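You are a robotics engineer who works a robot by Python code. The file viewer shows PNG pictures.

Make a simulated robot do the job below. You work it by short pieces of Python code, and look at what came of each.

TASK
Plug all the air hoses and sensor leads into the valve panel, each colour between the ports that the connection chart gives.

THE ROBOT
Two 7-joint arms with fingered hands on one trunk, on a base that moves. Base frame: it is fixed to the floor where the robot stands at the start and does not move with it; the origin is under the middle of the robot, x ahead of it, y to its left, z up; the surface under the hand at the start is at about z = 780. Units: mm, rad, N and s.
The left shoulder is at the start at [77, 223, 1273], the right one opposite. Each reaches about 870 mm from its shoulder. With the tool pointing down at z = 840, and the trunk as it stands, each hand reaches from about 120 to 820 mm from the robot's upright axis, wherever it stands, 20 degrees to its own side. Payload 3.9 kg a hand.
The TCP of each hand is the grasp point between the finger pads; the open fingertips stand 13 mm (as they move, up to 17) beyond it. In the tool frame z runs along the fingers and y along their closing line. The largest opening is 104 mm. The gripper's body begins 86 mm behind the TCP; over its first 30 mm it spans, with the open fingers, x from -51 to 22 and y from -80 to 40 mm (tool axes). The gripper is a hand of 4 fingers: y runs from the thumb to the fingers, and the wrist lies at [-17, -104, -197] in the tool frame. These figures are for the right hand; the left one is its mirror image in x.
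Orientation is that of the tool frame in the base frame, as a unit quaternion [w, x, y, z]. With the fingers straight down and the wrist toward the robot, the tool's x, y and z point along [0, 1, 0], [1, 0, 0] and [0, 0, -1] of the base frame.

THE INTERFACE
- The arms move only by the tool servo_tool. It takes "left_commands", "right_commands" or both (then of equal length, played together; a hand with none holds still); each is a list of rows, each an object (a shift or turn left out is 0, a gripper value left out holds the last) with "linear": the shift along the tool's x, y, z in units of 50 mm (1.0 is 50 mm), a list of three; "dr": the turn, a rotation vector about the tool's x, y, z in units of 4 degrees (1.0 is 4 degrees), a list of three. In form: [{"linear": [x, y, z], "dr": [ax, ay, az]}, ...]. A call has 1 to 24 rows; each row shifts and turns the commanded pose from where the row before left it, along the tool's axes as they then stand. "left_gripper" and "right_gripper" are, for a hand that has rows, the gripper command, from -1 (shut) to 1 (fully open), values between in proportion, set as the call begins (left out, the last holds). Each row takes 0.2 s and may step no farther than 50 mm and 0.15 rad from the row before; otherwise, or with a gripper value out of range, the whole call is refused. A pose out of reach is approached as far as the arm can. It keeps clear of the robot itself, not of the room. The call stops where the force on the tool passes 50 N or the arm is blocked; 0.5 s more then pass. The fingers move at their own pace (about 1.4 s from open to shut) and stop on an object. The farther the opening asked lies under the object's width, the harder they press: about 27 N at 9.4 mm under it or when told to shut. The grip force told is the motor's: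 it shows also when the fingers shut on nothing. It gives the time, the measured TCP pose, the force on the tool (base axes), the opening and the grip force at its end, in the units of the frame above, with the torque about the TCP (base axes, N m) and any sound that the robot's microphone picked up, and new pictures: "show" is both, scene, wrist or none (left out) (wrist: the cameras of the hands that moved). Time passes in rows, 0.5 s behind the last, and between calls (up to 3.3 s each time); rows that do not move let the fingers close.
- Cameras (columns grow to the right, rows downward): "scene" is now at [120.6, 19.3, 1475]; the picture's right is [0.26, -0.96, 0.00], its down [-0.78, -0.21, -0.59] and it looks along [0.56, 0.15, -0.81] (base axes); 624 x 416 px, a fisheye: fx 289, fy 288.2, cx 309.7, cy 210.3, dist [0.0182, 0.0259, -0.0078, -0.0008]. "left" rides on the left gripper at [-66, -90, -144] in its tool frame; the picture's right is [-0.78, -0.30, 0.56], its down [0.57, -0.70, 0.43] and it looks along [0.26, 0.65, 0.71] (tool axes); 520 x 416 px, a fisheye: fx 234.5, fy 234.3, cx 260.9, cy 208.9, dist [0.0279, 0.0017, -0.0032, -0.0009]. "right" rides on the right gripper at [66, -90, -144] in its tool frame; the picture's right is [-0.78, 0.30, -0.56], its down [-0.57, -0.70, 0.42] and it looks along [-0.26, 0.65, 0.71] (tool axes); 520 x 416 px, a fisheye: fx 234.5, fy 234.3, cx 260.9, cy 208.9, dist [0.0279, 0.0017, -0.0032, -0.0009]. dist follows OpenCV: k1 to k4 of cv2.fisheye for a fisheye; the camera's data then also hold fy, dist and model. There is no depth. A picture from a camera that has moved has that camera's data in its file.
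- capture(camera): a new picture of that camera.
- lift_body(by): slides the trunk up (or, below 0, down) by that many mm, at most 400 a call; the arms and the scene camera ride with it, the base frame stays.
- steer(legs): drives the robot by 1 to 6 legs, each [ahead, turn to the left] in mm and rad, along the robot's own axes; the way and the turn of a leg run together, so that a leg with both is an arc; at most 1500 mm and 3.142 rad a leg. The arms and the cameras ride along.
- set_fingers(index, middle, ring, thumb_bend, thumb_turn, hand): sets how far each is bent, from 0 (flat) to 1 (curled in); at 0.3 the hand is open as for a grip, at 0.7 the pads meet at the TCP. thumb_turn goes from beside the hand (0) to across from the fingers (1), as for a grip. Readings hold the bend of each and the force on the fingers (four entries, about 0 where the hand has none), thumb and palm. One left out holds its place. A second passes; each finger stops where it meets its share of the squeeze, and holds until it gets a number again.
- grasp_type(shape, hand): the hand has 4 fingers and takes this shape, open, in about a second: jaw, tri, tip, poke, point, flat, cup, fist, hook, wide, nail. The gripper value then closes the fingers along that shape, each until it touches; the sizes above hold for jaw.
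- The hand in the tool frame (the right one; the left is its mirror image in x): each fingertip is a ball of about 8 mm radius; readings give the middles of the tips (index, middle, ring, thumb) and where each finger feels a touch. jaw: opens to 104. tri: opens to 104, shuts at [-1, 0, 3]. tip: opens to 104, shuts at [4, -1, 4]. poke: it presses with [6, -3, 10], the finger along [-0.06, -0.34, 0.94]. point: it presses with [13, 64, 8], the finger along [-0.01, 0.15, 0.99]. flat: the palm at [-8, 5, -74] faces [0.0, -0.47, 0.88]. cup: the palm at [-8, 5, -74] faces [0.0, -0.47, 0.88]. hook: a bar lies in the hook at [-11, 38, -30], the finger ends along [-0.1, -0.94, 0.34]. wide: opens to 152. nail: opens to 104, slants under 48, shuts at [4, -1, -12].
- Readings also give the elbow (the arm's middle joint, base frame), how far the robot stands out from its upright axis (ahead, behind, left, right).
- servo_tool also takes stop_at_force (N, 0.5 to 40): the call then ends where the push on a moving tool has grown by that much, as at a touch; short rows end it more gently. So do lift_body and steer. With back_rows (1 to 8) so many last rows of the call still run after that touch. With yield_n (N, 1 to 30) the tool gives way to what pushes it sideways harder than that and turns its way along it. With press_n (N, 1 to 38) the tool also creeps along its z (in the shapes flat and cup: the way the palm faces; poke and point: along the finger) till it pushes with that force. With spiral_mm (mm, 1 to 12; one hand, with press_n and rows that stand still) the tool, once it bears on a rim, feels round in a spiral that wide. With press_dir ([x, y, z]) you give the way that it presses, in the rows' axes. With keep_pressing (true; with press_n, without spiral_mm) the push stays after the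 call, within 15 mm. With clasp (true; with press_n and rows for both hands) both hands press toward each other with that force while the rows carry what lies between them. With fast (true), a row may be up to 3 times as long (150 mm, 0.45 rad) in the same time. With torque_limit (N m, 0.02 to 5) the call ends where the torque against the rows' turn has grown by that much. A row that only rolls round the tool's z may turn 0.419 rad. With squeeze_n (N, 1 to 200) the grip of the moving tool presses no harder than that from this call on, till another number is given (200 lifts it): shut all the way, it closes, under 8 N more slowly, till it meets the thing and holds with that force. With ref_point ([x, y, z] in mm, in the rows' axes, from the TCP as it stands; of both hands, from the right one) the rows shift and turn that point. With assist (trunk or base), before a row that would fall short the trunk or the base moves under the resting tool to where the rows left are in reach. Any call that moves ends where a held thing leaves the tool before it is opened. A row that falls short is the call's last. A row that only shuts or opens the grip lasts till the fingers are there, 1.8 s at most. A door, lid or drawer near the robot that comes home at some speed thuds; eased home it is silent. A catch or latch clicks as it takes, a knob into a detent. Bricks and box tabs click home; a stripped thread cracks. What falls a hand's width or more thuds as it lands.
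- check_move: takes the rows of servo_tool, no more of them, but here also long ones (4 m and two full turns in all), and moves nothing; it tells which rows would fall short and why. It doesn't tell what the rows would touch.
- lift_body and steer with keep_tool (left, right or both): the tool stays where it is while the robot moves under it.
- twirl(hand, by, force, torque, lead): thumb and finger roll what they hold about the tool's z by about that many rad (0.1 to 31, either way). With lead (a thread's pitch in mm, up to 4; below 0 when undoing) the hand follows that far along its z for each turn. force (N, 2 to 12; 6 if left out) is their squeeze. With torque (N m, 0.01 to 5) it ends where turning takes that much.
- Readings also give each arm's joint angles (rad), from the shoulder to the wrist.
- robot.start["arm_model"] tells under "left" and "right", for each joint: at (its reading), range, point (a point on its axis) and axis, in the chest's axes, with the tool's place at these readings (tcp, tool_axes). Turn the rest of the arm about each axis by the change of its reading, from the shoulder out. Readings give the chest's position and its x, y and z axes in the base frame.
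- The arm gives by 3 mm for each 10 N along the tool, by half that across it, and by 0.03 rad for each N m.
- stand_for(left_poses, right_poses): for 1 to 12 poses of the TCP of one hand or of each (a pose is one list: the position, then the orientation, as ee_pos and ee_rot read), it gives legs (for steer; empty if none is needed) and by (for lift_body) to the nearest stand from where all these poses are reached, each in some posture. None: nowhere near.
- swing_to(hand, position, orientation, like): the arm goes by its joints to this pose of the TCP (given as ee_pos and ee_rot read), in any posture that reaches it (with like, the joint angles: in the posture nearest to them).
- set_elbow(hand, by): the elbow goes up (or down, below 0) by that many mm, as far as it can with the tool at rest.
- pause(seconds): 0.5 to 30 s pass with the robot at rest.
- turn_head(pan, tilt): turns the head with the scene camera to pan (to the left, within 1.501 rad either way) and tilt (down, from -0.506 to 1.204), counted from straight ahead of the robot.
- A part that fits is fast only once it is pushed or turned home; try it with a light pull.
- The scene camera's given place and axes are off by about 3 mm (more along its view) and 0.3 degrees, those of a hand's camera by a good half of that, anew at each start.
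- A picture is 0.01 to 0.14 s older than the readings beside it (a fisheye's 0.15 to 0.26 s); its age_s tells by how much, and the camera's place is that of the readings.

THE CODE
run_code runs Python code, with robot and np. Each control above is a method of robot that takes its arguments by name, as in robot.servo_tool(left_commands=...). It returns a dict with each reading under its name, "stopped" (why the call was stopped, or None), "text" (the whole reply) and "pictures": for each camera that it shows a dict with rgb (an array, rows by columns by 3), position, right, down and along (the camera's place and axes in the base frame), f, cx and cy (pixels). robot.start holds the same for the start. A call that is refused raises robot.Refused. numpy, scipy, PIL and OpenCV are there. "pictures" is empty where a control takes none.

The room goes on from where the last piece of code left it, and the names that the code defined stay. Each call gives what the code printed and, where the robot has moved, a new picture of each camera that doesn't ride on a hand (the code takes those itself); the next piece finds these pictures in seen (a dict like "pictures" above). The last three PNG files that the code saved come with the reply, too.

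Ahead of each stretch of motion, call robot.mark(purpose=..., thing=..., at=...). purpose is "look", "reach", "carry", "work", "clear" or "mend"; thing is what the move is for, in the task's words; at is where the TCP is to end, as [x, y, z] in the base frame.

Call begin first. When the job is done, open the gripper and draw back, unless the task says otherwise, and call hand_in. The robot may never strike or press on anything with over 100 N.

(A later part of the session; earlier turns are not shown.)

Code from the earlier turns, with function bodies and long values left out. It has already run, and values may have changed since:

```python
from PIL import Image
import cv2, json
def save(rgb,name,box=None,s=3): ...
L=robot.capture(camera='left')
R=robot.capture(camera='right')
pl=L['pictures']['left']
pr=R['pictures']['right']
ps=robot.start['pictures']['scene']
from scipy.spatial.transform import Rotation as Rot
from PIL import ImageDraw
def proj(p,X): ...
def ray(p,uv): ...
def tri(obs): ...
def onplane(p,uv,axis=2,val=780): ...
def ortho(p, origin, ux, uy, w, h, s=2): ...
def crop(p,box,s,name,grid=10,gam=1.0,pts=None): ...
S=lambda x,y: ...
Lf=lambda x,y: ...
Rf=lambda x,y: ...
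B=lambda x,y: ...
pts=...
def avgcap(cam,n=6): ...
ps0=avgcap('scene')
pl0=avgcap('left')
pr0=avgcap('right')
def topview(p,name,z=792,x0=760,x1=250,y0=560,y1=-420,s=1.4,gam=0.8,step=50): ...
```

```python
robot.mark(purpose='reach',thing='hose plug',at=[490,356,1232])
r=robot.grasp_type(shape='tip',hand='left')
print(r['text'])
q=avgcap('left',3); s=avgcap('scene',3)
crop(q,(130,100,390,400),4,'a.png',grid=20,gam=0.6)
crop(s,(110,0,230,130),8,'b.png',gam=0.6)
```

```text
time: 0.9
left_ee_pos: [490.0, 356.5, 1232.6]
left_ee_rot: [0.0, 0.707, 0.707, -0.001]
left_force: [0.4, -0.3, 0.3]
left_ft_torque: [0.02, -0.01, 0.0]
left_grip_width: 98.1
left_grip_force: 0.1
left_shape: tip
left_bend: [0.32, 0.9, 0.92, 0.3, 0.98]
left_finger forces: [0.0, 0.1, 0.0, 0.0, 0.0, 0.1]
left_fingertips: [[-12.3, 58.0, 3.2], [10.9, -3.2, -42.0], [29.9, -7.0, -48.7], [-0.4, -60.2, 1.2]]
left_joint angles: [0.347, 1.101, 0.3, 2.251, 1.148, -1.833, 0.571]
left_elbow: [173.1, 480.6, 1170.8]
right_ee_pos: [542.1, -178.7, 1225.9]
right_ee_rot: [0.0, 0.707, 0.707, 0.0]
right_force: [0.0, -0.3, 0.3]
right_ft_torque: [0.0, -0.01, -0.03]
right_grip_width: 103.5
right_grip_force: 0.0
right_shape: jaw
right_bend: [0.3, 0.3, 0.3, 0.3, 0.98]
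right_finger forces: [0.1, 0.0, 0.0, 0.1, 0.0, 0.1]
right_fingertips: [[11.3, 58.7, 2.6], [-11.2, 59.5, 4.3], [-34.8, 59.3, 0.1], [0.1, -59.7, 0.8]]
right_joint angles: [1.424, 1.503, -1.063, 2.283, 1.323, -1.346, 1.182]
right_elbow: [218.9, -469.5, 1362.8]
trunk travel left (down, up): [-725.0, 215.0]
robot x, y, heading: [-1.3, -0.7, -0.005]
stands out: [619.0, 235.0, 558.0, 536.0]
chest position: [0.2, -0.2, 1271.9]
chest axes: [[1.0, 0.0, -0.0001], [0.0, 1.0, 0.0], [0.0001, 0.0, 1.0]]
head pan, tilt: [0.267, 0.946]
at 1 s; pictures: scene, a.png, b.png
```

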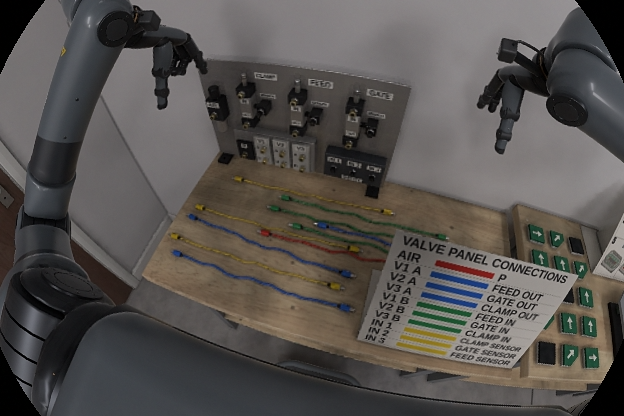

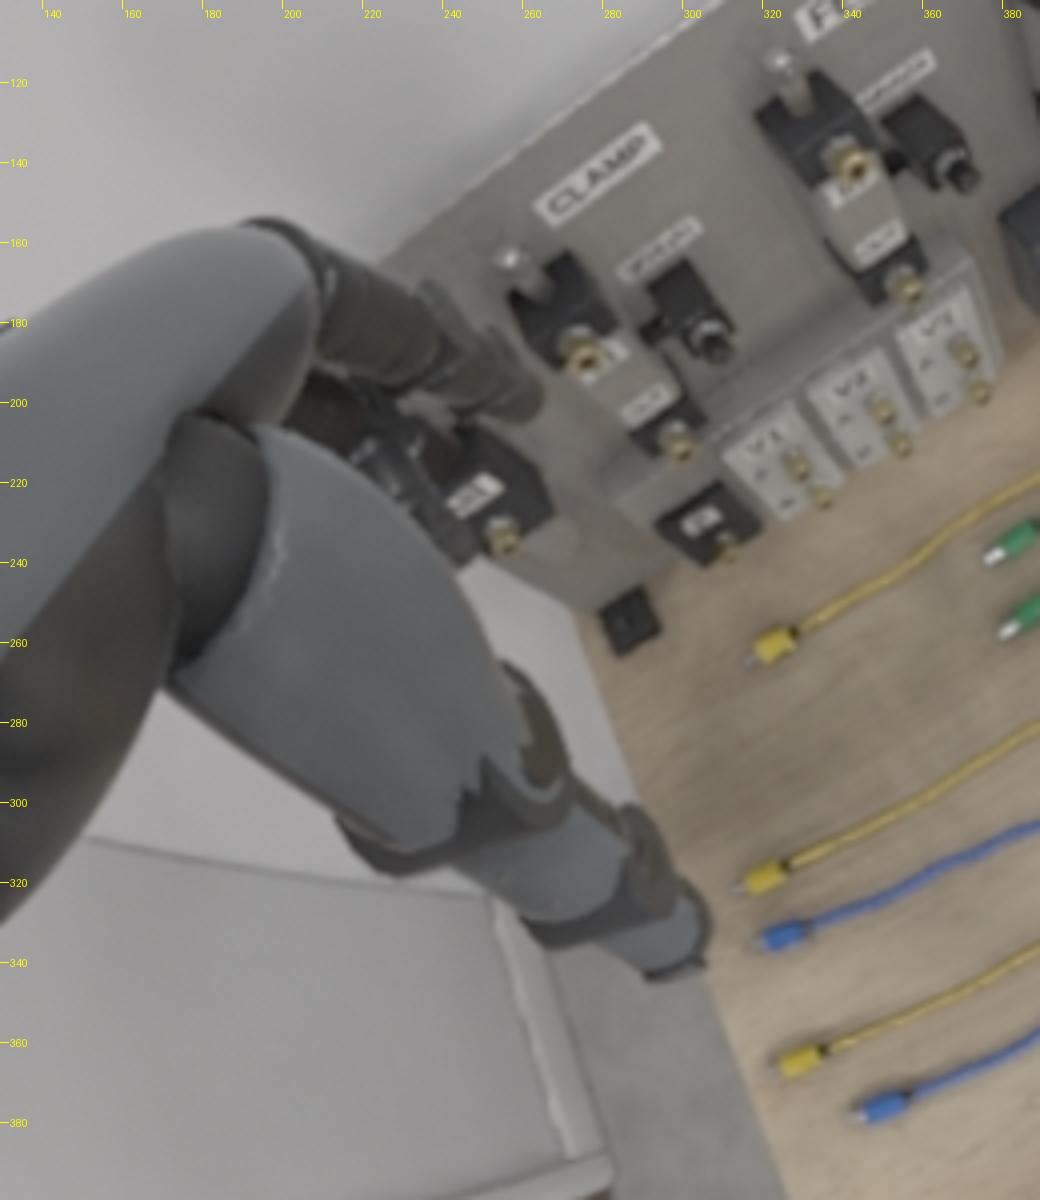

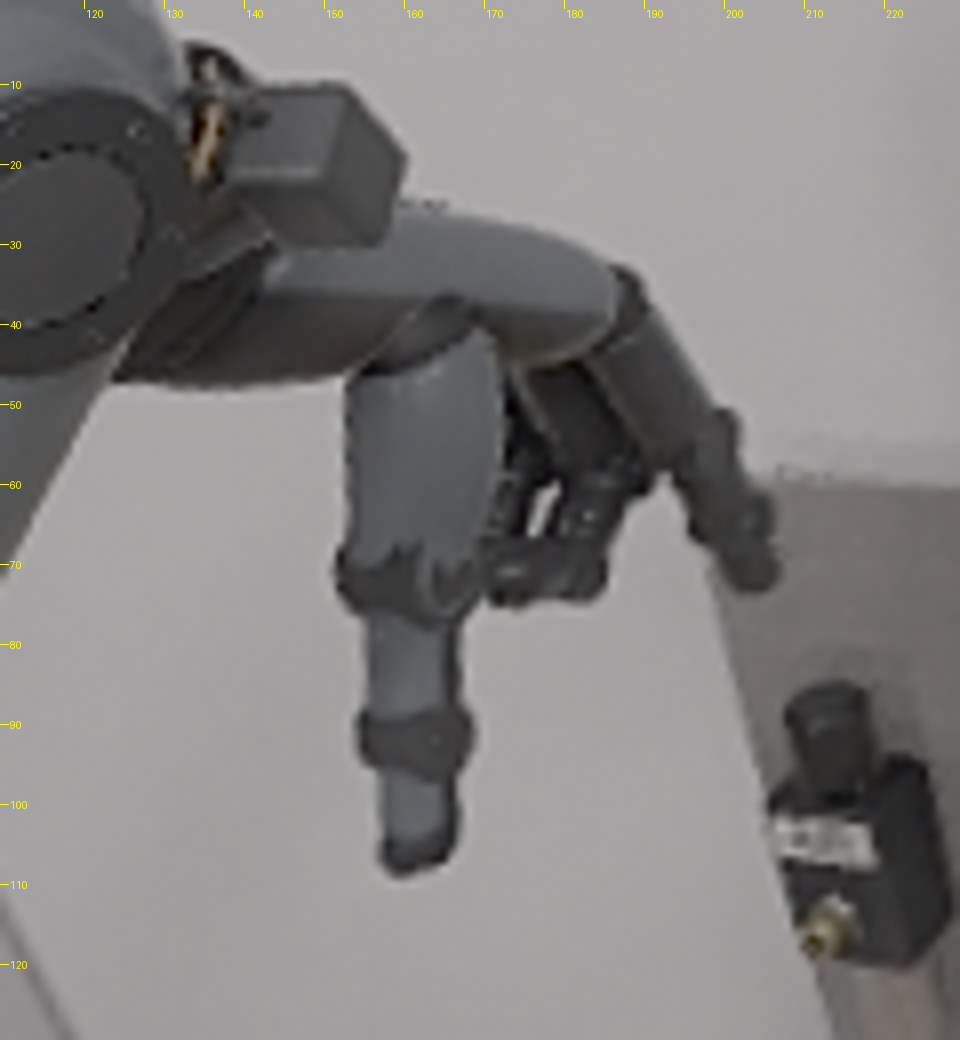

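```python
F=lambda x,y:(ps,(x/2.2-.5,y/2.2-.5))
C=lambda x,y:(ps,(340+x/4-.5,210+y/4-.5))
print('chart TL',tri([C(224,80),Rf(157,805)]))
print('chart BL',tri([C(68,519),Rf(140,946)]))
print('base corner',tri([C(131,238),Rf(236,768),Lf(1265,541)]))
for n,o in dict(BR=C(686,633),tabFL=F(314,605),tabBL=F(480,335),tabBR=F(1118,466)).items(): print(n,onplane(*o,2,785).round())
AM=robot.start['arm_model']
def fk(hand,q,full=False):
    m=AM[hand]; R=np.eye(3); t=np.zeros(3); P=[];A=[]
    for i in range(7):
        a=np.array(m['axis'][i]); a=a/np.linalg.norm(a); p=np.array(m['point'][i])
        P.append(R@p+t); A.append(R@a)
        Ri=Rot.from_rotvec(a*(q[i]-m['at'][i])).as_matrix()
        t=R@(p-Ri@p)+t; R=R@Ri
    T=R@np.array(m['tcp'])+t; RT=R@np.array(m['tool_axes']).T
    return (T,RT,np.array(P),np.array(A)) if full else (T,RT)
def ik(hand,pos,Rm,q0,it=80):
    q=np.array(q0,float); rg=np.array(AM[hand]['range'])
    for k in range(it):
        T,RT,P,A=fk(hand,q,True)
        e=np.r_[(pos-T)/300,Rot.from_matrix(Rm@RT.T).as_rotvec()]
        if np.linalg.norm(e)<1e-4: break
        J=np.vstack([np.cross(A,T-P).T/300,A.T])
        dq=J.T@np.linalg.solve(J@J.T+1e-3*np.eye(6),e)
        n=np.abs(dq).max()
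        if n>0.3: dq*=0.3/n
        q=np.clip(q+dq,rg[:,0]+.03,rg[:,1]-.03)
    return q,np.linalg.norm(e),P
def grip_R(hand,yaw,a=55,roll=0,pitch=0):
    # plug heading yaw (deg, 0=+x), tool z tilted a from the plug axis; roll about plug axis
    a=np.radians(a); c,s=np.cos(a),np.sin(a)
    z=np.array([c,0,-s]); x=np.array([s,0,c])*(1 if hand=='right' else -1); y=np.cross(z,x)
    return Rot.from_euler('ZYX',[yaw,pitch,roll],degrees=True).as_matrix()@np.c_[x,y,z]
def to_chest(pos,Rm,base):
    bx,by,h,dz=base; Rb=Rot.from_euler('z',h,degrees=True).as_matrix()
    return Rb.T@(np.array(pos,float)-np.array([bx,by,1272+dz])),Rb.T@Rm,Rb
def test(hand,pos,Rm,base,q0=None):
    p,R_,Rb=to_chest(pos,Rm,base)
    q,e,P=ik(hand,p,R_,AM[hand]['at'] if q0 is None else q0)
    Pw=P@Rb.T+np.array([base[0],base[1],1272+base[3]])
    return q,e,Pw
tasks=[('right','Y1L',[645,405,795],90),('right','G1L',[612,232,795],90),('right','B1L',[548,100,795],90),('right','B3L',[347,470,795],90),('right','B2L',[475,485,795],90),
('right','V1B',[670,318,854],0),('right','V3B',[670,199,854],0),('right','P',[670,380,880],0),('right','IN3',[670,-5,880],0),('right','clampS',[670,310,1036],0)]
for base in [(0,0,35,-100),(0,150,20,-100),(0,220,10,-100),(0,220,25,-100)]:
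    print(base)
    for h,n,p,yaw in tasks:
        q,e,Pw=test(h,p,grip_R(h,yaw),base); print('  ',n,'OK ' if e<1e-3 else 'no ',q.round(2),Pw[3].round())
```

```text
chart TL (array([ 415.44381999,  -58.83841062, 1050.43236671]), [[0.3, 0.2], [-0.3, -0.5]])
chart BL (array([265.64090867, -55.87955565, 793.47117644]), [[0.9, 0.5], [-0.8, -0.9]])
base corner (array([453.2797409 , -57.3264134 , 789.58204444]), [[-0.5, 1.5], [-1.1, 0.3], [-0.7, -2.5]])
BR [ 256. -478.  785.]
tabFL [260. 549. 785.]
tabBL [767. 543. 785.]
tabBR [ 776. -508.  785.]
(0, 0, 35, -100)
   Y1L OK  [ 1.    0.47 -1.35  1.08  0.28 -0.74  2.24] [ 436.  -41. 1042.]
   G1L OK  [ 0.7   1.02 -1.29  1.76  0.07 -0.8   2.39] [ 448. -218. 1060.]
   B1L OK  [ 0.46  1.43 -1.33  2.11 -0.26 -0.74  2.68] [ 411. -322. 1124.]
   B3L OK  [ 1.06  0.15 -1.61  1.4   0.17 -1.33  2.67] [ 381.   34. 1028.]
   B2L OK  [ 1.06  0.22 -1.49  1.17  0.21 -1.05  2.49] [ 398.   23. 1036.]
   V1B no  [ 1.4  -0.17 -2.1   0.14  1.53 -1.64  2.89] [ 356.  108. 1120.]
   V3B no  [ 0.86  0.24 -0.79  1.03  0.05 -1.98  2.95] [ 394.  -11. 1004.]
   P no  [ 1.5  -0.2  -2.03  0.16  1.54 -1.7   2.86] [ 347.  119. 1143.]
   IN3 no  [ 0.48  0.9  -0.74  1.85  0.28 -1.98  2.97] [ 419. -226. 1015.]
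   clampS OK  [ 1.6   0.07 -1.41  0.43  0.96 -1.95  2.94] [ 369.  109. 1176.]
(0, 150, 20, -100)
   Y1L OK  [ 0.93  0.55 -1.35  1.34  0.24 -0.7   2.12] [ 408.  -32. 1034.]
   G1L OK  [ 0.65  1.06 -1.26  1.82  0.09 -0.61  2.18] [ 366. -191. 1060.]
   B1L OK  [ 0.34  1.48 -1.18  2.04 -0.34 -0.4   2.57] [ 297. -279. 1131.]
   B3L OK  [ 0.95  0.3  -1.69  1.79 -0.02 -1.37  2.6 ] [ 383.   32. 1008.]
   B2L OK  [ 0.97  0.36 -1.54  1.55  0.08 -1.07  2.43] [ 395.   19. 1021.]
   V1B no  [ 1.1   0.   -1.06  0.74  0.26 -1.86  2.97] [ 364.  126. 1045.]
   V3B no  [ 0.85  0.43 -1.04  1.37  0.24 -1.98  2.97] [ 392.  -11. 1010.]
   P no  [ 1.49 -0.3  -2.14  0.21  1.54 -1.61  2.94] [ 344.  195. 1138.]
   IN3 OK  [ 0.61  1.08 -0.96  1.91  0.4  -1.87  2.97] [ 363. -198. 1065.]
   clampS no  [ 1.5   0.36 -1.32  1.2   0.9  -1.98  2.97] [ 430.   82. 1175.]
(0, 220, 10, -100)
   Y1L OK  [ 0.94  0.5  -1.36  1.34  0.29 -0.63  1.98] [ 371.  -15. 1031.]
   G1L OK  [ 0.69  1.   -1.27  1.77  0.22 -0.52  1.96] [ 314. -163. 1055.]
   B1L OK  [ 0.37  1.4  -1.13  1.97 -0.06 -0.27  2.17] [ 230. -245. 1111.]
   B3L OK  [ 0.9   0.35 -1.73  1.89 -0.1  -1.3   2.51] [351.  18. 999.]
   B2L OK  [ 0.94  0.37 -1.55  1.64  0.04 -1.01  2.34] [ 362.   17. 1014.]
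   V1B OK  [ 1.12  0.02 -1.22  0.88  0.36 -1.84  2.97] [ 358.  130. 1048.]
   V3B OK  [ 0.95  0.44 -1.19  1.4   0.33 -1.91  2.97] [ 372.    0. 1031.]
   P no  [ 1.48 -0.3  -1.86  0.33  1.2  -1.6   2.97] [ 314.  228. 1108.]
   IN3 OK  [ 0.86  1.1  -1.23  1.85  0.48 -1.7   2.97] [ 332. -170. 1104.]
   clampS no  [ 1.52  0.33 -1.34  1.27  0.88 -1.98  2.97] [ 409.   90. 1178.]
(0, 220, 25, -100)
   Y1L OK  [ 0.77  0.88 -1.28  1.61  0.17 -0.68  2.18] [ 415.  -31. 1047.]
   G1L OK  [ 0.46  1.37 -1.19  1.91 -0.1  -0.44  2.41] [ 354. -160. 1110.]
   B1L OK  [-0.43  1.55 -0.44  1.94 -0.8  -0.14  2.97] [ 255. -226. 1154.]
   B3L OK  [ 0.8   0.59 -1.69  2.05 -0.17 -1.42  2.61] [ 401.   40. 1001.]
   B2L OK  [ 0.82  0.68 -1.49  1.85 -0.03 -1.11  2.45] [ 413.   22. 1021.]
   V1B no  [ 0.84  0.37 -0.97  1.28  0.19 -1.98  2.97] [ 398.  106. 1005.]
   V3B no  [ 0.65  0.73 -0.93  1.67  0.25 -1.98  2.97] [ 396.  -13. 1008.]
   P no  [ 1.    0.21 -0.99  1.05  0.24 -1.98  2.97] [ 395.  169. 1032.]
   IN3 OK  [ 0.26  1.35 -0.7   2.03  0.43 -1.72  2.97] [ 335. -173. 1101.]
   clampS no  [ 1.39  0.77 -1.3   1.66  0.95 -1.98  2.97] [ 464.   71. 1180.]
at 1 s; pictures: none, as the robot has not moved
```

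```python
for n,o in dict(corner=F(372,472),skirt=F(300,625),w2=F(10,345)).items(): print(n,onplane(*o,2,0).round())
def ikn(hand,pos,Rm,q0,it=120,w=0.05):
    q=np.array(q0,float); rg=np.array(AM[hand]['range']); mid=rg.mean(1); hr=(rg[:,1]-rg[:,0])/2
    for k in range(it):
        T,RT,P,A=fk(hand,q,True)
        e=np.r_[(pos-T)/300,Rot.from_matrix(Rm@RT.T).as_rotvec()]
        J=np.vstack([np.cross(A,T-P).T/300,A.T])
        Jp=J.T@np.linalg.inv(J@J.T+1e-4*np.eye(6))
        u=(q-mid)/hr; g=-u**5/hr
        dq=Jp@e+(np.eye(7)-Jp@J)@g*(0.5 if k<it-10 else 0)
        n=np.abs(dq).max()
        if n>0.3: dq*=0.3/n
        q=np.clip(q+dq,rg[:,0]+.02,rg[:,1]-.02)
    return q,np.linalg.norm(e),P,np.min(np.minimum(q-rg[:,0],rg[:,1]-q))
uu,vv=np.meshgrid(np.linspace(0,1,15),np.linspace(-58,-478,22))
CH=np.c_[262+153*uu.ravel(),vv.ravel(),790+260*uu.ravel()]
def segd(a,b,X):
    d=b-a; t=np.clip((X-a)@d/(d@d),0,1); return np.linalg.norm(X-a-t[:,None]*d,axis=1).min()
def test2(hand,pos,Rm,base,q0=None):
    p,R_,Rb=to_chest(pos,Rm,base)
    q,e,P,m=ikn(hand,p,R_,AM[hand]['at'] if q0 is None else q0,50)
    Pw=P@Rb.T+np.array([base[0],base[1],1272+base[3]])
    cl=min(segd(Pw[2],Pw[3],CH)-55,segd(Pw[3],Pw[5],CH)-50)
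    return q,e,Pw,m,cl
tasks=[('Y1L',[645,405,797],90,0),('G1L',[612,232,797],90,0),('B1L',[548,100,797],90,0),('B3L',[347,470,797],90,0),
('V1B0',[670,318,854],0,0),('V1B20',[670,318,854],0,20),('V1B40',[670,318,854],0,40),('V3B20',[670,199,854],0,20),('P20',[670,380,880],0,20),('IN3',[670,-5,880],0,30)]
print(grip_R('right',0,55,30)@np.array([-17,-104,-197]))
print([t[0] for t in tasks])
for by in (0,150,250,350,450):
  for hd in (-15,0,15,30):
    for dz in (0,-100):
        base=(0,by,hd,dz); out=[]
        for n,p,yaw,roll in tasks:
            q,e,Pw,m,cl=test2('right',p,grip_R('right',yaw,55,roll),base)
            out.append('   --    ' if e>3e-3 else '%.2f/%4d'%(m,cl))
        print('%4d %3d %4d'%base[1:],' '.join(out))
```

```text
corner [ 867. 1208.    0.]
skirt [ 349. 1162.    0.]
w2 [ 947. 4205.    0.]
[-126.92014271   14.25556534  183.30863654]
['Y1L', 'G1L', 'B1L', 'B3L', 'V1B0', 'V1B20', 'V1B40', 'V3B20', 'P20', 'IN3']
   0 -15    0    --        --     0.49/ -45    --        --        --        --        --        --     0.15/ -15
   0 -15 -100    --     0.06/ -12 0.64/ -43    --        --        --        --        --        --     0.20/ -43
   0   0    0    --     0.25/  -9 0.77/ -46    --        --        --        --        --        --     0.31/ -43
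   0   0 -100    --     0.49/ -42 0.80/ -47    --        --        --        --        --        --     0.34/ -43
   0  15    0    --     0.62/ -45 0.91/ -43    --        --        --        --        --        --     0.42/ -39
   0  15 -100    --     0.80/ -47 0.59/ -41 0.07/  61    --        --        --     0.04/  13    --     0.26/ -47
   0  30    0    --     0.89/ -43 0.76/ -43 0.21/  92    --        --        --     0.09/  49    --     0.48/ -47
   0  30 -100 0.62/ -29 0.84/ -46 0.43/ -40 0.34/  23    --        --        --     0.25/  13    --     0.20/ -46
 150 -15    0    --     0.39/  20 0.88/ -44 0.03/ 197    --        --        --        --        --     0.46/ -27
 150 -15 -100    --     0.58/ -23 0.79/ -39 0.11/ 105    --        --        --     0.04/  92    --     0.44/ -47
 150   0    0    --     0.74/ -11 0.91/ -39 0.24/ 143    --        --        --     0.10/  96    --     0.53/ -30
 150   0 -100 0.35/  50 0.91/ -47 0.59/ -42 0.31/  61    --        --        --     0.23/  43    --     0.37/ -44
 150  15    0 0.52/  66 1.02/ -29 0.77/ -41 0.43/ 106    --        --     0.07/ 117 0.28/  89    --     0.56/ -32
 150  15 -100 0.72/ -10 0.75/ -39 0.45/ -40 0.49/  35    --     0.13/ 107 0.15/  85 0.27/  54    --     0.33/ -47
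 150  30    0 0.83/  19 0.89/ -41 0.70/ -42 0.58/  81 0.07/ 169 0.17/ 146 0.20/ 128 0.39/  99 0.06/ 175 0.48/ -38
 150  30 -100 1.00/ -32 0.57/ -46 0.41/ -40 0.64/  24 0.12/ 136 0.24/ 126 0.29/ 109 0.24/  72 0.22/ 147    --    
 250 -15    0    --     0.67/  32 1.05/ -40 0.39/ 202    --        --        --     0.17/ 143    --     0.59/  -9
 250 -15 -100 0.27/ 111 0.84/  -2 0.75/ -45 0.44/ 114    --        --     0.07/ 124 0.27/  91    --     0.51/ -33
 250   0    0 0.46/ 119 1.00/   8 0.89/ -39 0.55/ 163    --     0.05/ 180 0.16/ 156 0.34/ 129    --     0.57/ -18
 250   0 -100 0.67/  39 0.83/ -24 0.58/ -41 0.60/  82 0.11/ 181 0.18/ 136 0.22/ 116 0.34/  78 0.03/ 177 0.41/ -47
 250  15    0 0.80/  65 0.96/  -5 0.81/ -41 0.70/ 132 0.15/ 198 0.24/ 174 0.29/ 162 0.45/ 131 0.13/ 203 0.53/ -24
 250  15 -100 1.00/  -1 0.64/ -34 0.51/ -47 0.54/  61 0.15/ 167 0.27/ 154 0.35/ 136 0.27/  84 0.22/ 179 0.24/ -42
 250  30    0 1.07/  37 0.84/  -5    --     0.72/ 106 0.32/ 206 0.36/ 189 0.38/ 176 0.51/ 137 0.29/ 218 0.10/   1
 250  30 -100 0.77/ -21 0.54/ -32    --     0.41/  47 0.15/ 189 0.24/ 178 0.35/ 156 0.22/  75 0.19/ 203    --    
 350 -15    0 0.33/ 196 0.90/  55 0.83/ -34 0.69/ 234    --     0.12/ 237 0.25/ 207 0.39/ 173    --     0.67/  10
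 350 -15 -100 0.58/ 115 1.01/  29 0.78/ -40 0.53/ 153 0.16/ 229 0.23/ 179 0.28/ 159 0.45/ 127 0.10/ 218 0.58/ -11
 350   0    0 0.76/ 128 1.09/  37 0.95/ -39 0.73/ 201 0.21/ 237 0.30/ 213 0.38/ 203 0.50/ 168 0.19/ 237 0.57/  -2
 350   0 -100 0.94/  64 0.77/  12 0.63/ -45 0.41/ 124 0.23/ 197 0.33/ 178 0.40/ 164 0.36/ 105 0.28/ 207 0.43/ -24
 350  15    0 1.06/  92 0.95/  31 0.95/ -37 0.62/ 171 0.39/ 234 0.42/ 222 0.46/ 213 0.55/ 168 0.35/ 247 0.42/  -1
 350  15 -100 0.82/  32 0.64/   9    --     0.29/ 101 0.18/ 211 0.27/ 194 0.39/ 177 0.30/  87 0.21/ 231 0.07/  24
 350  30    0 0.96/  77 0.84/  37    --     0.53/ 143 0.38/ 246 0.50/ 232 0.51/ 220 0.54/ 164 0.41/ 264    --    
 350  30 -100 0.64/  23    --     0.40/ -24 0.19/  82 0.15/ 220 0.22/ 194 0.35/ 164 0.31/  53 0.16/ 249    --    
 450 -15    0 0.63/ 207 0.61/  92 1.10/ -11 0.65/ 273 0.24/ 300 0.35/ 268 0.45/ 247 0.55/ 209 0.25/ 289 0.78/  35
 450 -15 -100 0.83/ 151 1.03/  67 0.97/ -21 0.33/ 206 0.38/ 245 0.42/ 220 0.43/ 203 0.55/ 169 0.31/ 243 0.71/  16
 450   0    0 1.01/ 164 1.09/  73 0.96/ -17 0.56/ 251 0.41/ 274 0.47/ 261 0.53/ 248 0.58/ 198 0.40/ 283 0.61/  26
 450   0 -100 0.93/ 110 0.79/  56 0.80/ -22 0.21/ 178 0.27/ 234 0.36/ 209 0.46/ 192 0.46/ 134 0.27/ 243 0.53/  13
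 450  15    0 1.05/ 140 1.04/  72 0.65/ -10 0.49/ 226 0.45/ 274 0.54/ 264 0.57/ 252 0.57/ 191 0.47/ 292 0.32/  45
 450  15 -100 0.73/  92 0.73/  59 0.69/ -15 0.13/ 155 0.19/ 221 0.29/ 198 0.43/ 183 0.38/ 110 0.19/ 246 0.30/  47
 450  30    0 0.94/ 138    --     0.74/   3 0.45/ 189 0.44/ 276 0.55/ 262 0.54/ 244 0.46/ 178 0.44/ 296 0.46/  44
 450  30 -100 0.63/  98    --     0.57/   1 0.08/ 121 0.13/ 201 0.27/ 165    --        --     0.14/ 223 0.21/  71
at 1 s; pictures: none, as the robot has not moved
```

```python
robot.mark(purpose='look',thing='floor to the left of the table',at=[490,356,1232])
r=robot.turn_head(pan=1.45,tilt=0.75)
p=r['pictures']['scene']; ps_left=p
crop(p,(0,0,624,416),2.2,'a.png',grid=50,gam=0.8)
print({k:v for k,v in p.items() if k!='rgb'})
```

```text
{'position': array([  60.3,   82.4, 1490.2]), 'right': array([ 9.925e-01, -1.220e-01, -1.000e-04]), 'down': array([-0.0833, -0.6772, -0.7311]), 'along': array([ 0.0891,  0.7256, -0.6823]), 'f': 289.0, 'cx': 309.7, 'cy': 210.3, 'fy': 288.2, 'dist': array([ 0.0182,  0.0259, -0.0078, -0.0008]), 'model': 'fisheye', 'age_s': 0.216}
at 3 s; pictures: scene, a.png
```

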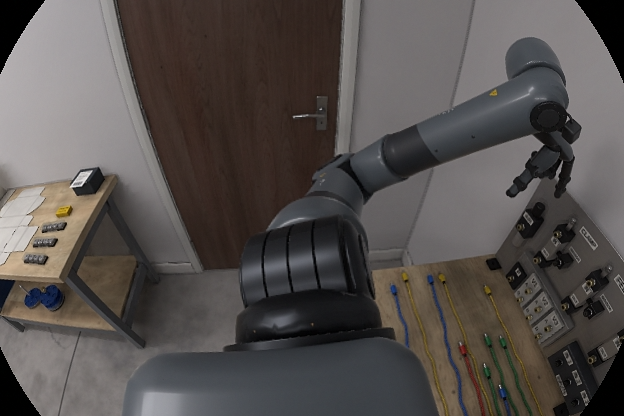

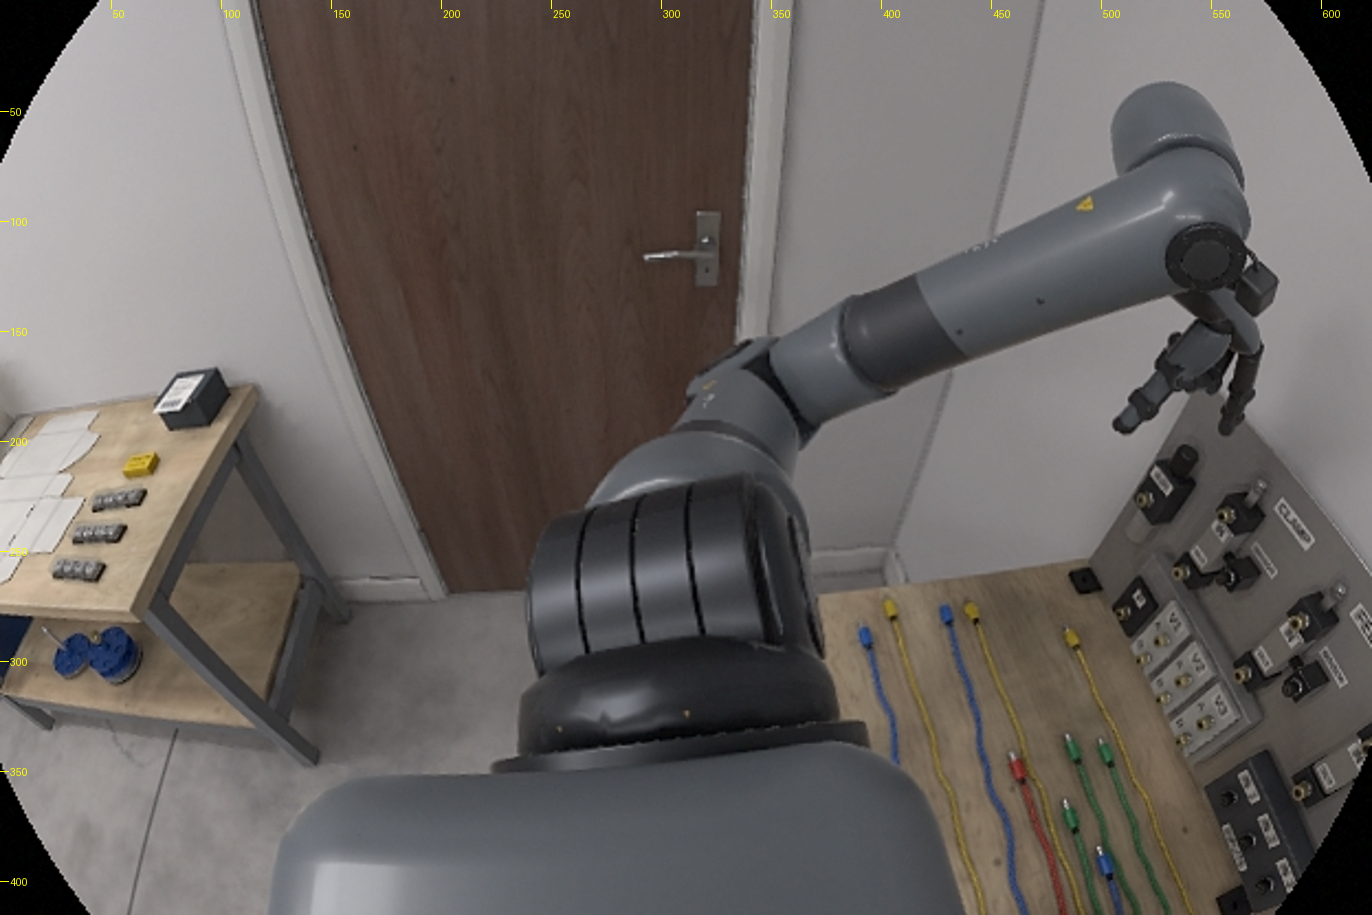

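```python
G=lambda x,y:(ps_left,(x/2.2-.5,y/2.2-.5))
for n,o in dict(leg1=G(317,765),leg2=G(348,620),door=G(445,600),corner=G(905,585)).items(): print(n,onplane(*o,2,0).round())
for n,o in dict(t1=G(135,612),t2=G(258,386)).items(): print(n,onplane(*o,2,780).round())
print('handle',onplane(*G(650,257),1,1130).round())
```

```text
leg1 [-817.  652.    0.]
leg2 [-812. 1112.    0.]
door [-507. 1170.    0.]
corner [ 847. 1060.    0.]
t1 [-778.  594.  780.]
t2 [-767. 1211.  780.]
handle [ 131. 1130. 1015.]
at 3 s; pictures: none, as the robot has not moved
```

```python
robot.mark(purpose='reach',thing='yellow sensor lead, left plug',at=[542,251,1226])
r=robot.steer(legs=[[-100,1.571],[430,0],[100,-1.571]])
print(r['text'])
r=robot.turn_head(pan=-0.38,tilt=0.9)
ps1=avgcap('scene'); pl1=avgcap('left'); pr1=avgcap('right')
crop(ps1,(0,0,624,416),2.2,'a.png',grid=50,gam=0.8)
crop(pr1,(0,0,520,416),2.5,'b.png',grid=50,gam=0.8)
crop(pl1,(0,0,520,416),2.5,'c.png',grid=50,gam=0.8)
```

```text
time: 13.1
left_ee_pos: [507.4, 776.5, 1232.0]
left_ee_rot: [0.0, 0.707, 0.707, -0.001]
left_force: [0.2, -0.2, 0.9]
left_ft_torque: [0.0, 0.0, 0.03]
left_grip_width: 98.2
left_grip_force: 0.0
left_shape: tip
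left_bend: [0.32, 0.93, 0.95, 0.3, 0.98]
left_finger forces: [0.1, 0.1, 0.0, 0.0, 0.0, 0.0]
left_fingertips: [[-12.3, 58.0, 3.2], [10.5, -3.2, -45.9], [29.6, -6.9, -54.1], [-0.4, -60.2, 1.2]]
left_joint angles: [0.346, 1.101, 0.3, 2.251, 1.148, -1.833, 0.571]
left_elbow: [187.0, 898.7, 1170.3]
right_ee_pos: [558.4, 241.3, 1224.3]
right_ee_rot: [0.0, 0.707, 0.707, 0.0]
right_force: [0.4, -0.7, -0.7]
right_ft_torque: [0.01, 0.0, 0.0]
right_grip_width: 103.5
right_grip_force: 0.1
right_shape: jaw
right_bend: [0.3, 0.3, 0.3, 0.3, 0.98]
right_finger forces: [0.0, 0.0, 0.1, 0.0, 0.1, 0.1]
right_fingertips: [[11.3, 58.7, 2.6], [-11.2, 59.5, 4.3], [-35.8, 60.3, 0.3], [0.1, -59.7, 0.8]]
right_joint angles: [1.422, 1.503, -1.061, 2.283, 1.323, -1.346, 1.18]
right_elbow: [236.1, -46.8, 1360.6]
trunk travel left (down, up): [-725.0, 215.0]
robot x, y, heading: [19.9, 418.2, 0.001]
stands out: [619.0, 243.0, 558.0, 536.0]
chest position: [17.9, 420.1, 1272.1]
chest axes: [[1.0, -0.0001, -0.0004], [0.0001, 1.0, 0.0001], [0.0004, -0.0001, 1.0]]
head pan, tilt: [1.449, 0.75]
at 15 s; pictures: scene, a.png, b.png, c.png
```

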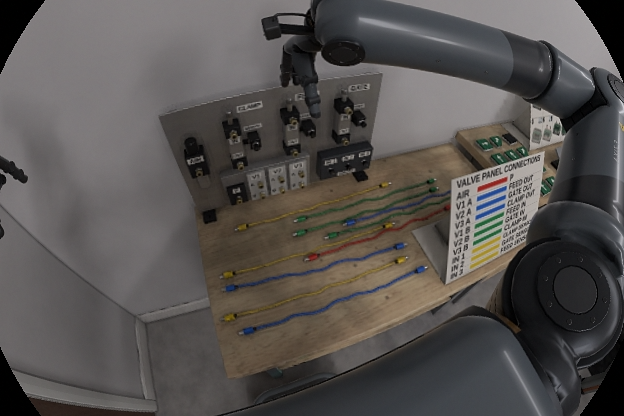

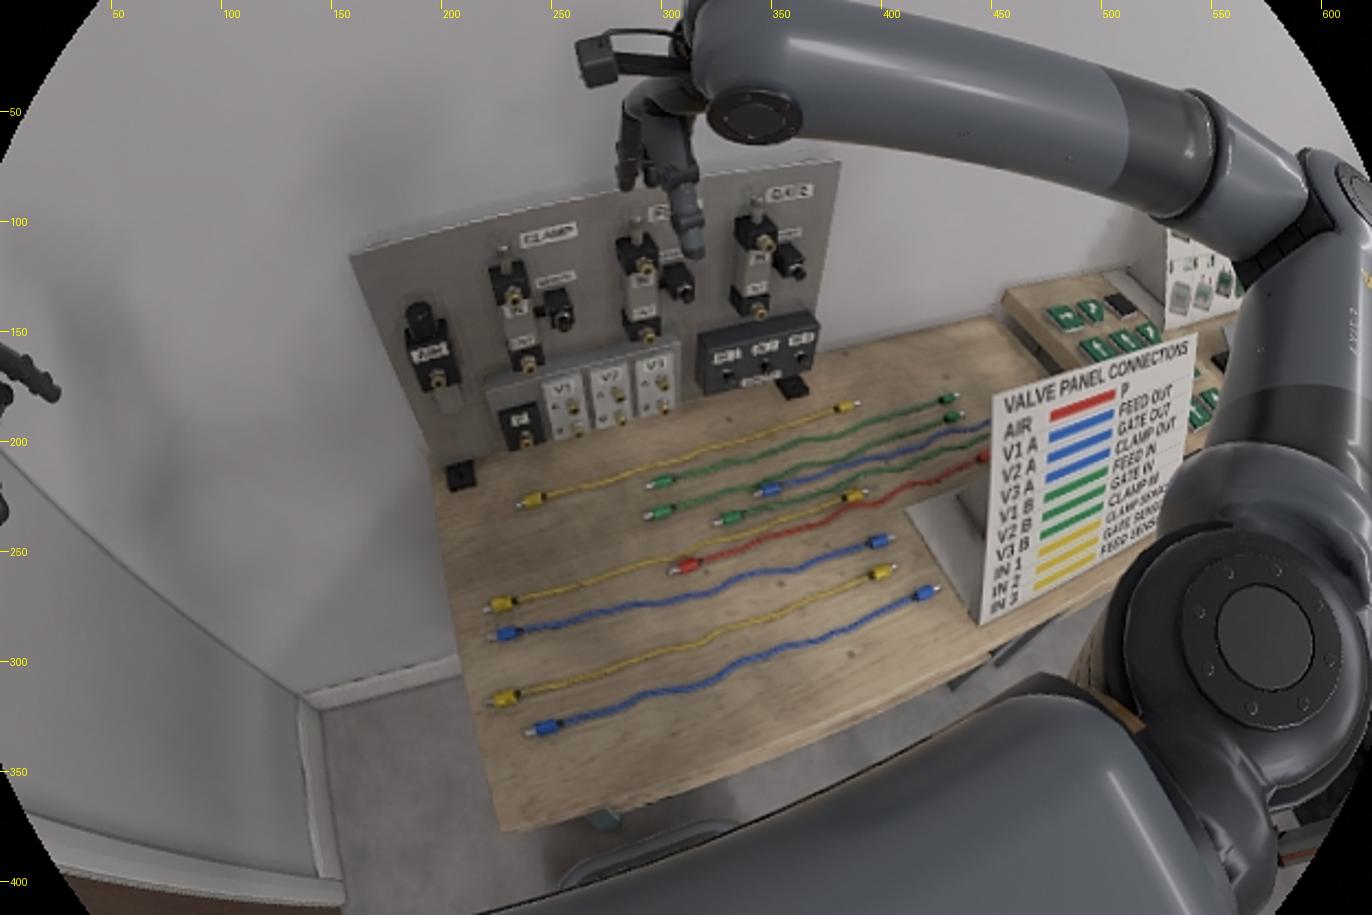

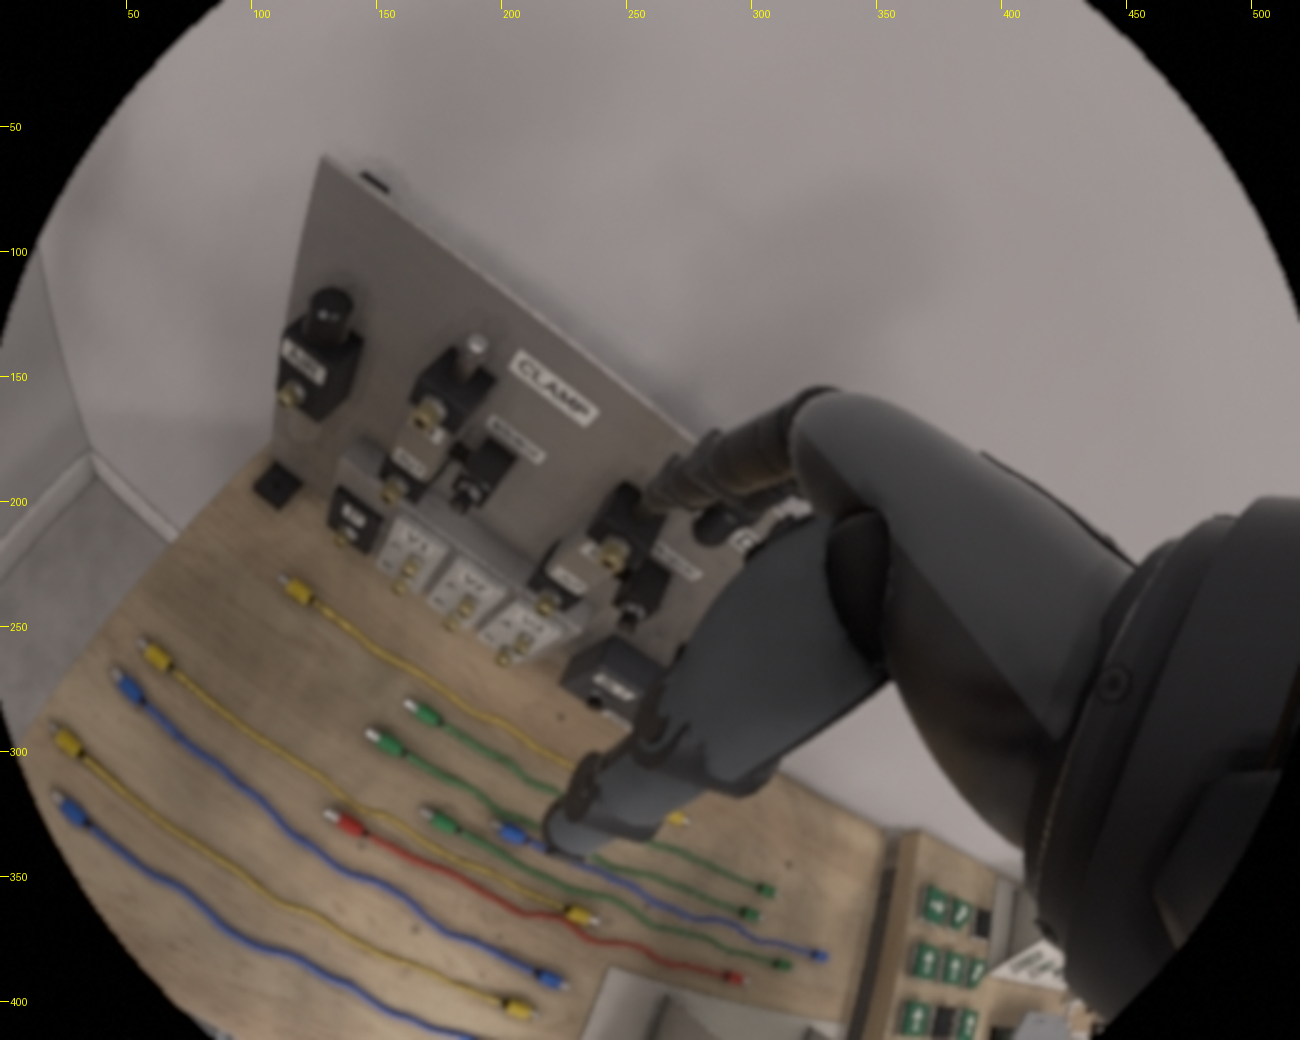

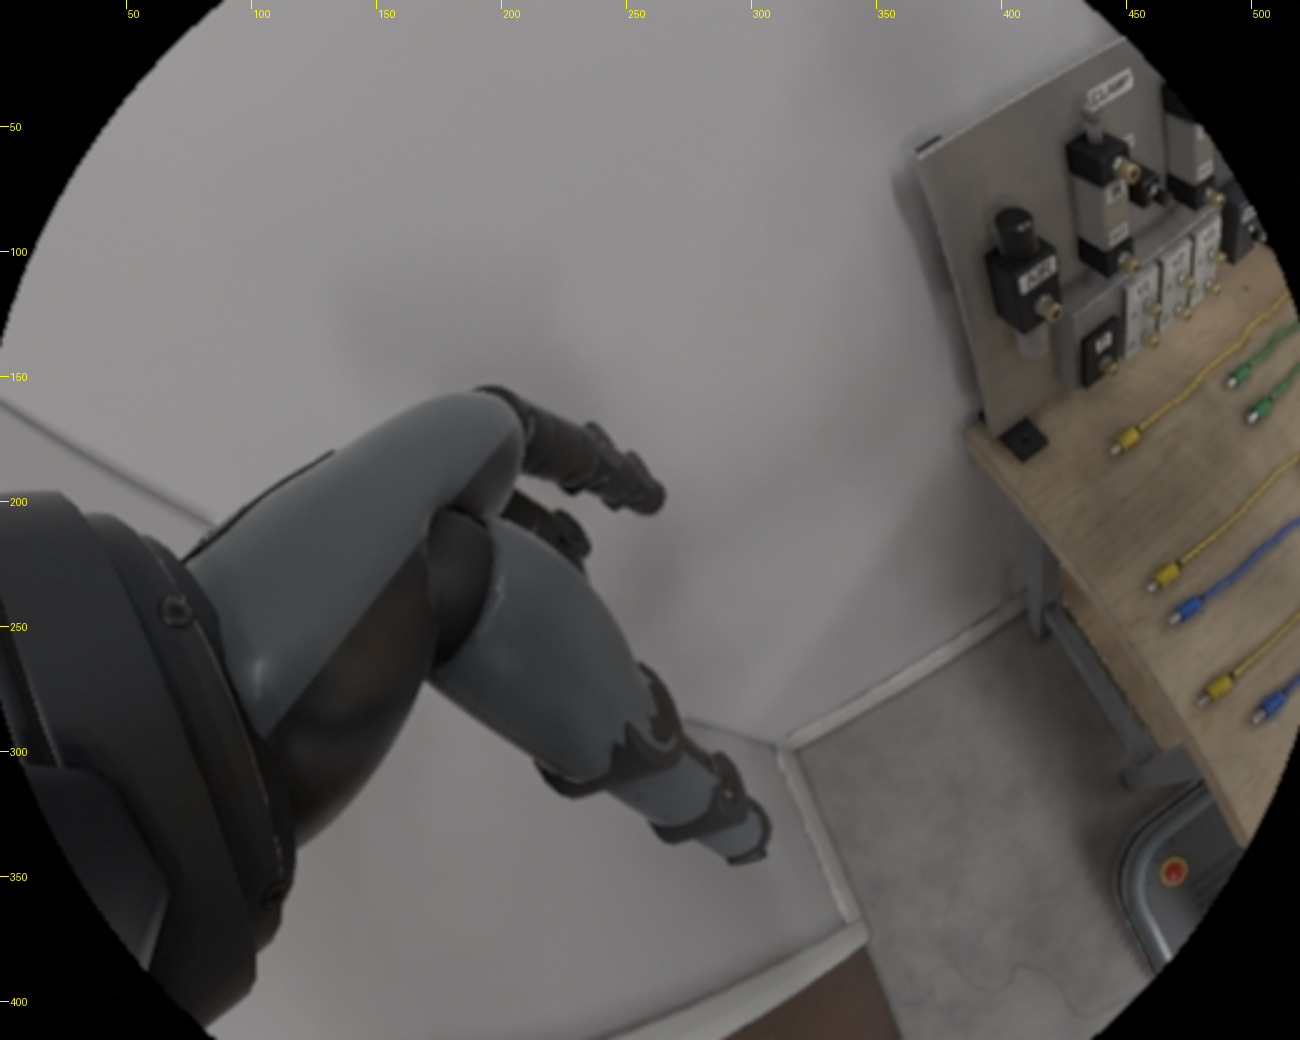

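```python
def front(p,name,x=697,y0=520,y1=-70,z0=1170,z1=790,s=1.1,gam=0.7,step=50):
    im=ortho(p,[x,y0,z0],[0,-1,0],[0,0,-1],y0-y1,z0-z1,s)
    im=Image.fromarray((255*(im/255.)**gam).astype(np.uint8)); d=ImageDraw.Draw(im)
    for y in range(int(np.ceil(y1/step))*step,int(y0),step):
        u=(y0-y)*s; d.line([u,0,u,8],fill=(255,255,0)); d.text((u+2,8),str(y),fill=(255,255,0))
    for z in range(int(np.ceil(z1/step))*step,int(z0),step):
        v=(z0-z)*s; d.line([0,v,8,v],fill=(255,255,0)); d.text((10,v-5),str(z),fill=(255,255,0))
    if name: im.save(name)
    return im
def tile(ims,name,cols=2):
    w=max(i.width for i in ims); h=max(i.height for i in ims); rows=(len(ims)+cols-1)//cols
    T=Image.new('RGB',(w*cols,h*rows))
    for k,i in enumerate(ims): T.paste(i,((k%cols)*w,(k//cols)*h))
    T.save(name)
tile([front(p,None) for p in (ps0,ps1,ps_left,pl0,pr0,pr1)],'a.png')
front(ps1,'b.png',s=2.3)
```

```text
at 15 s; pictures: a.png, b.png
```

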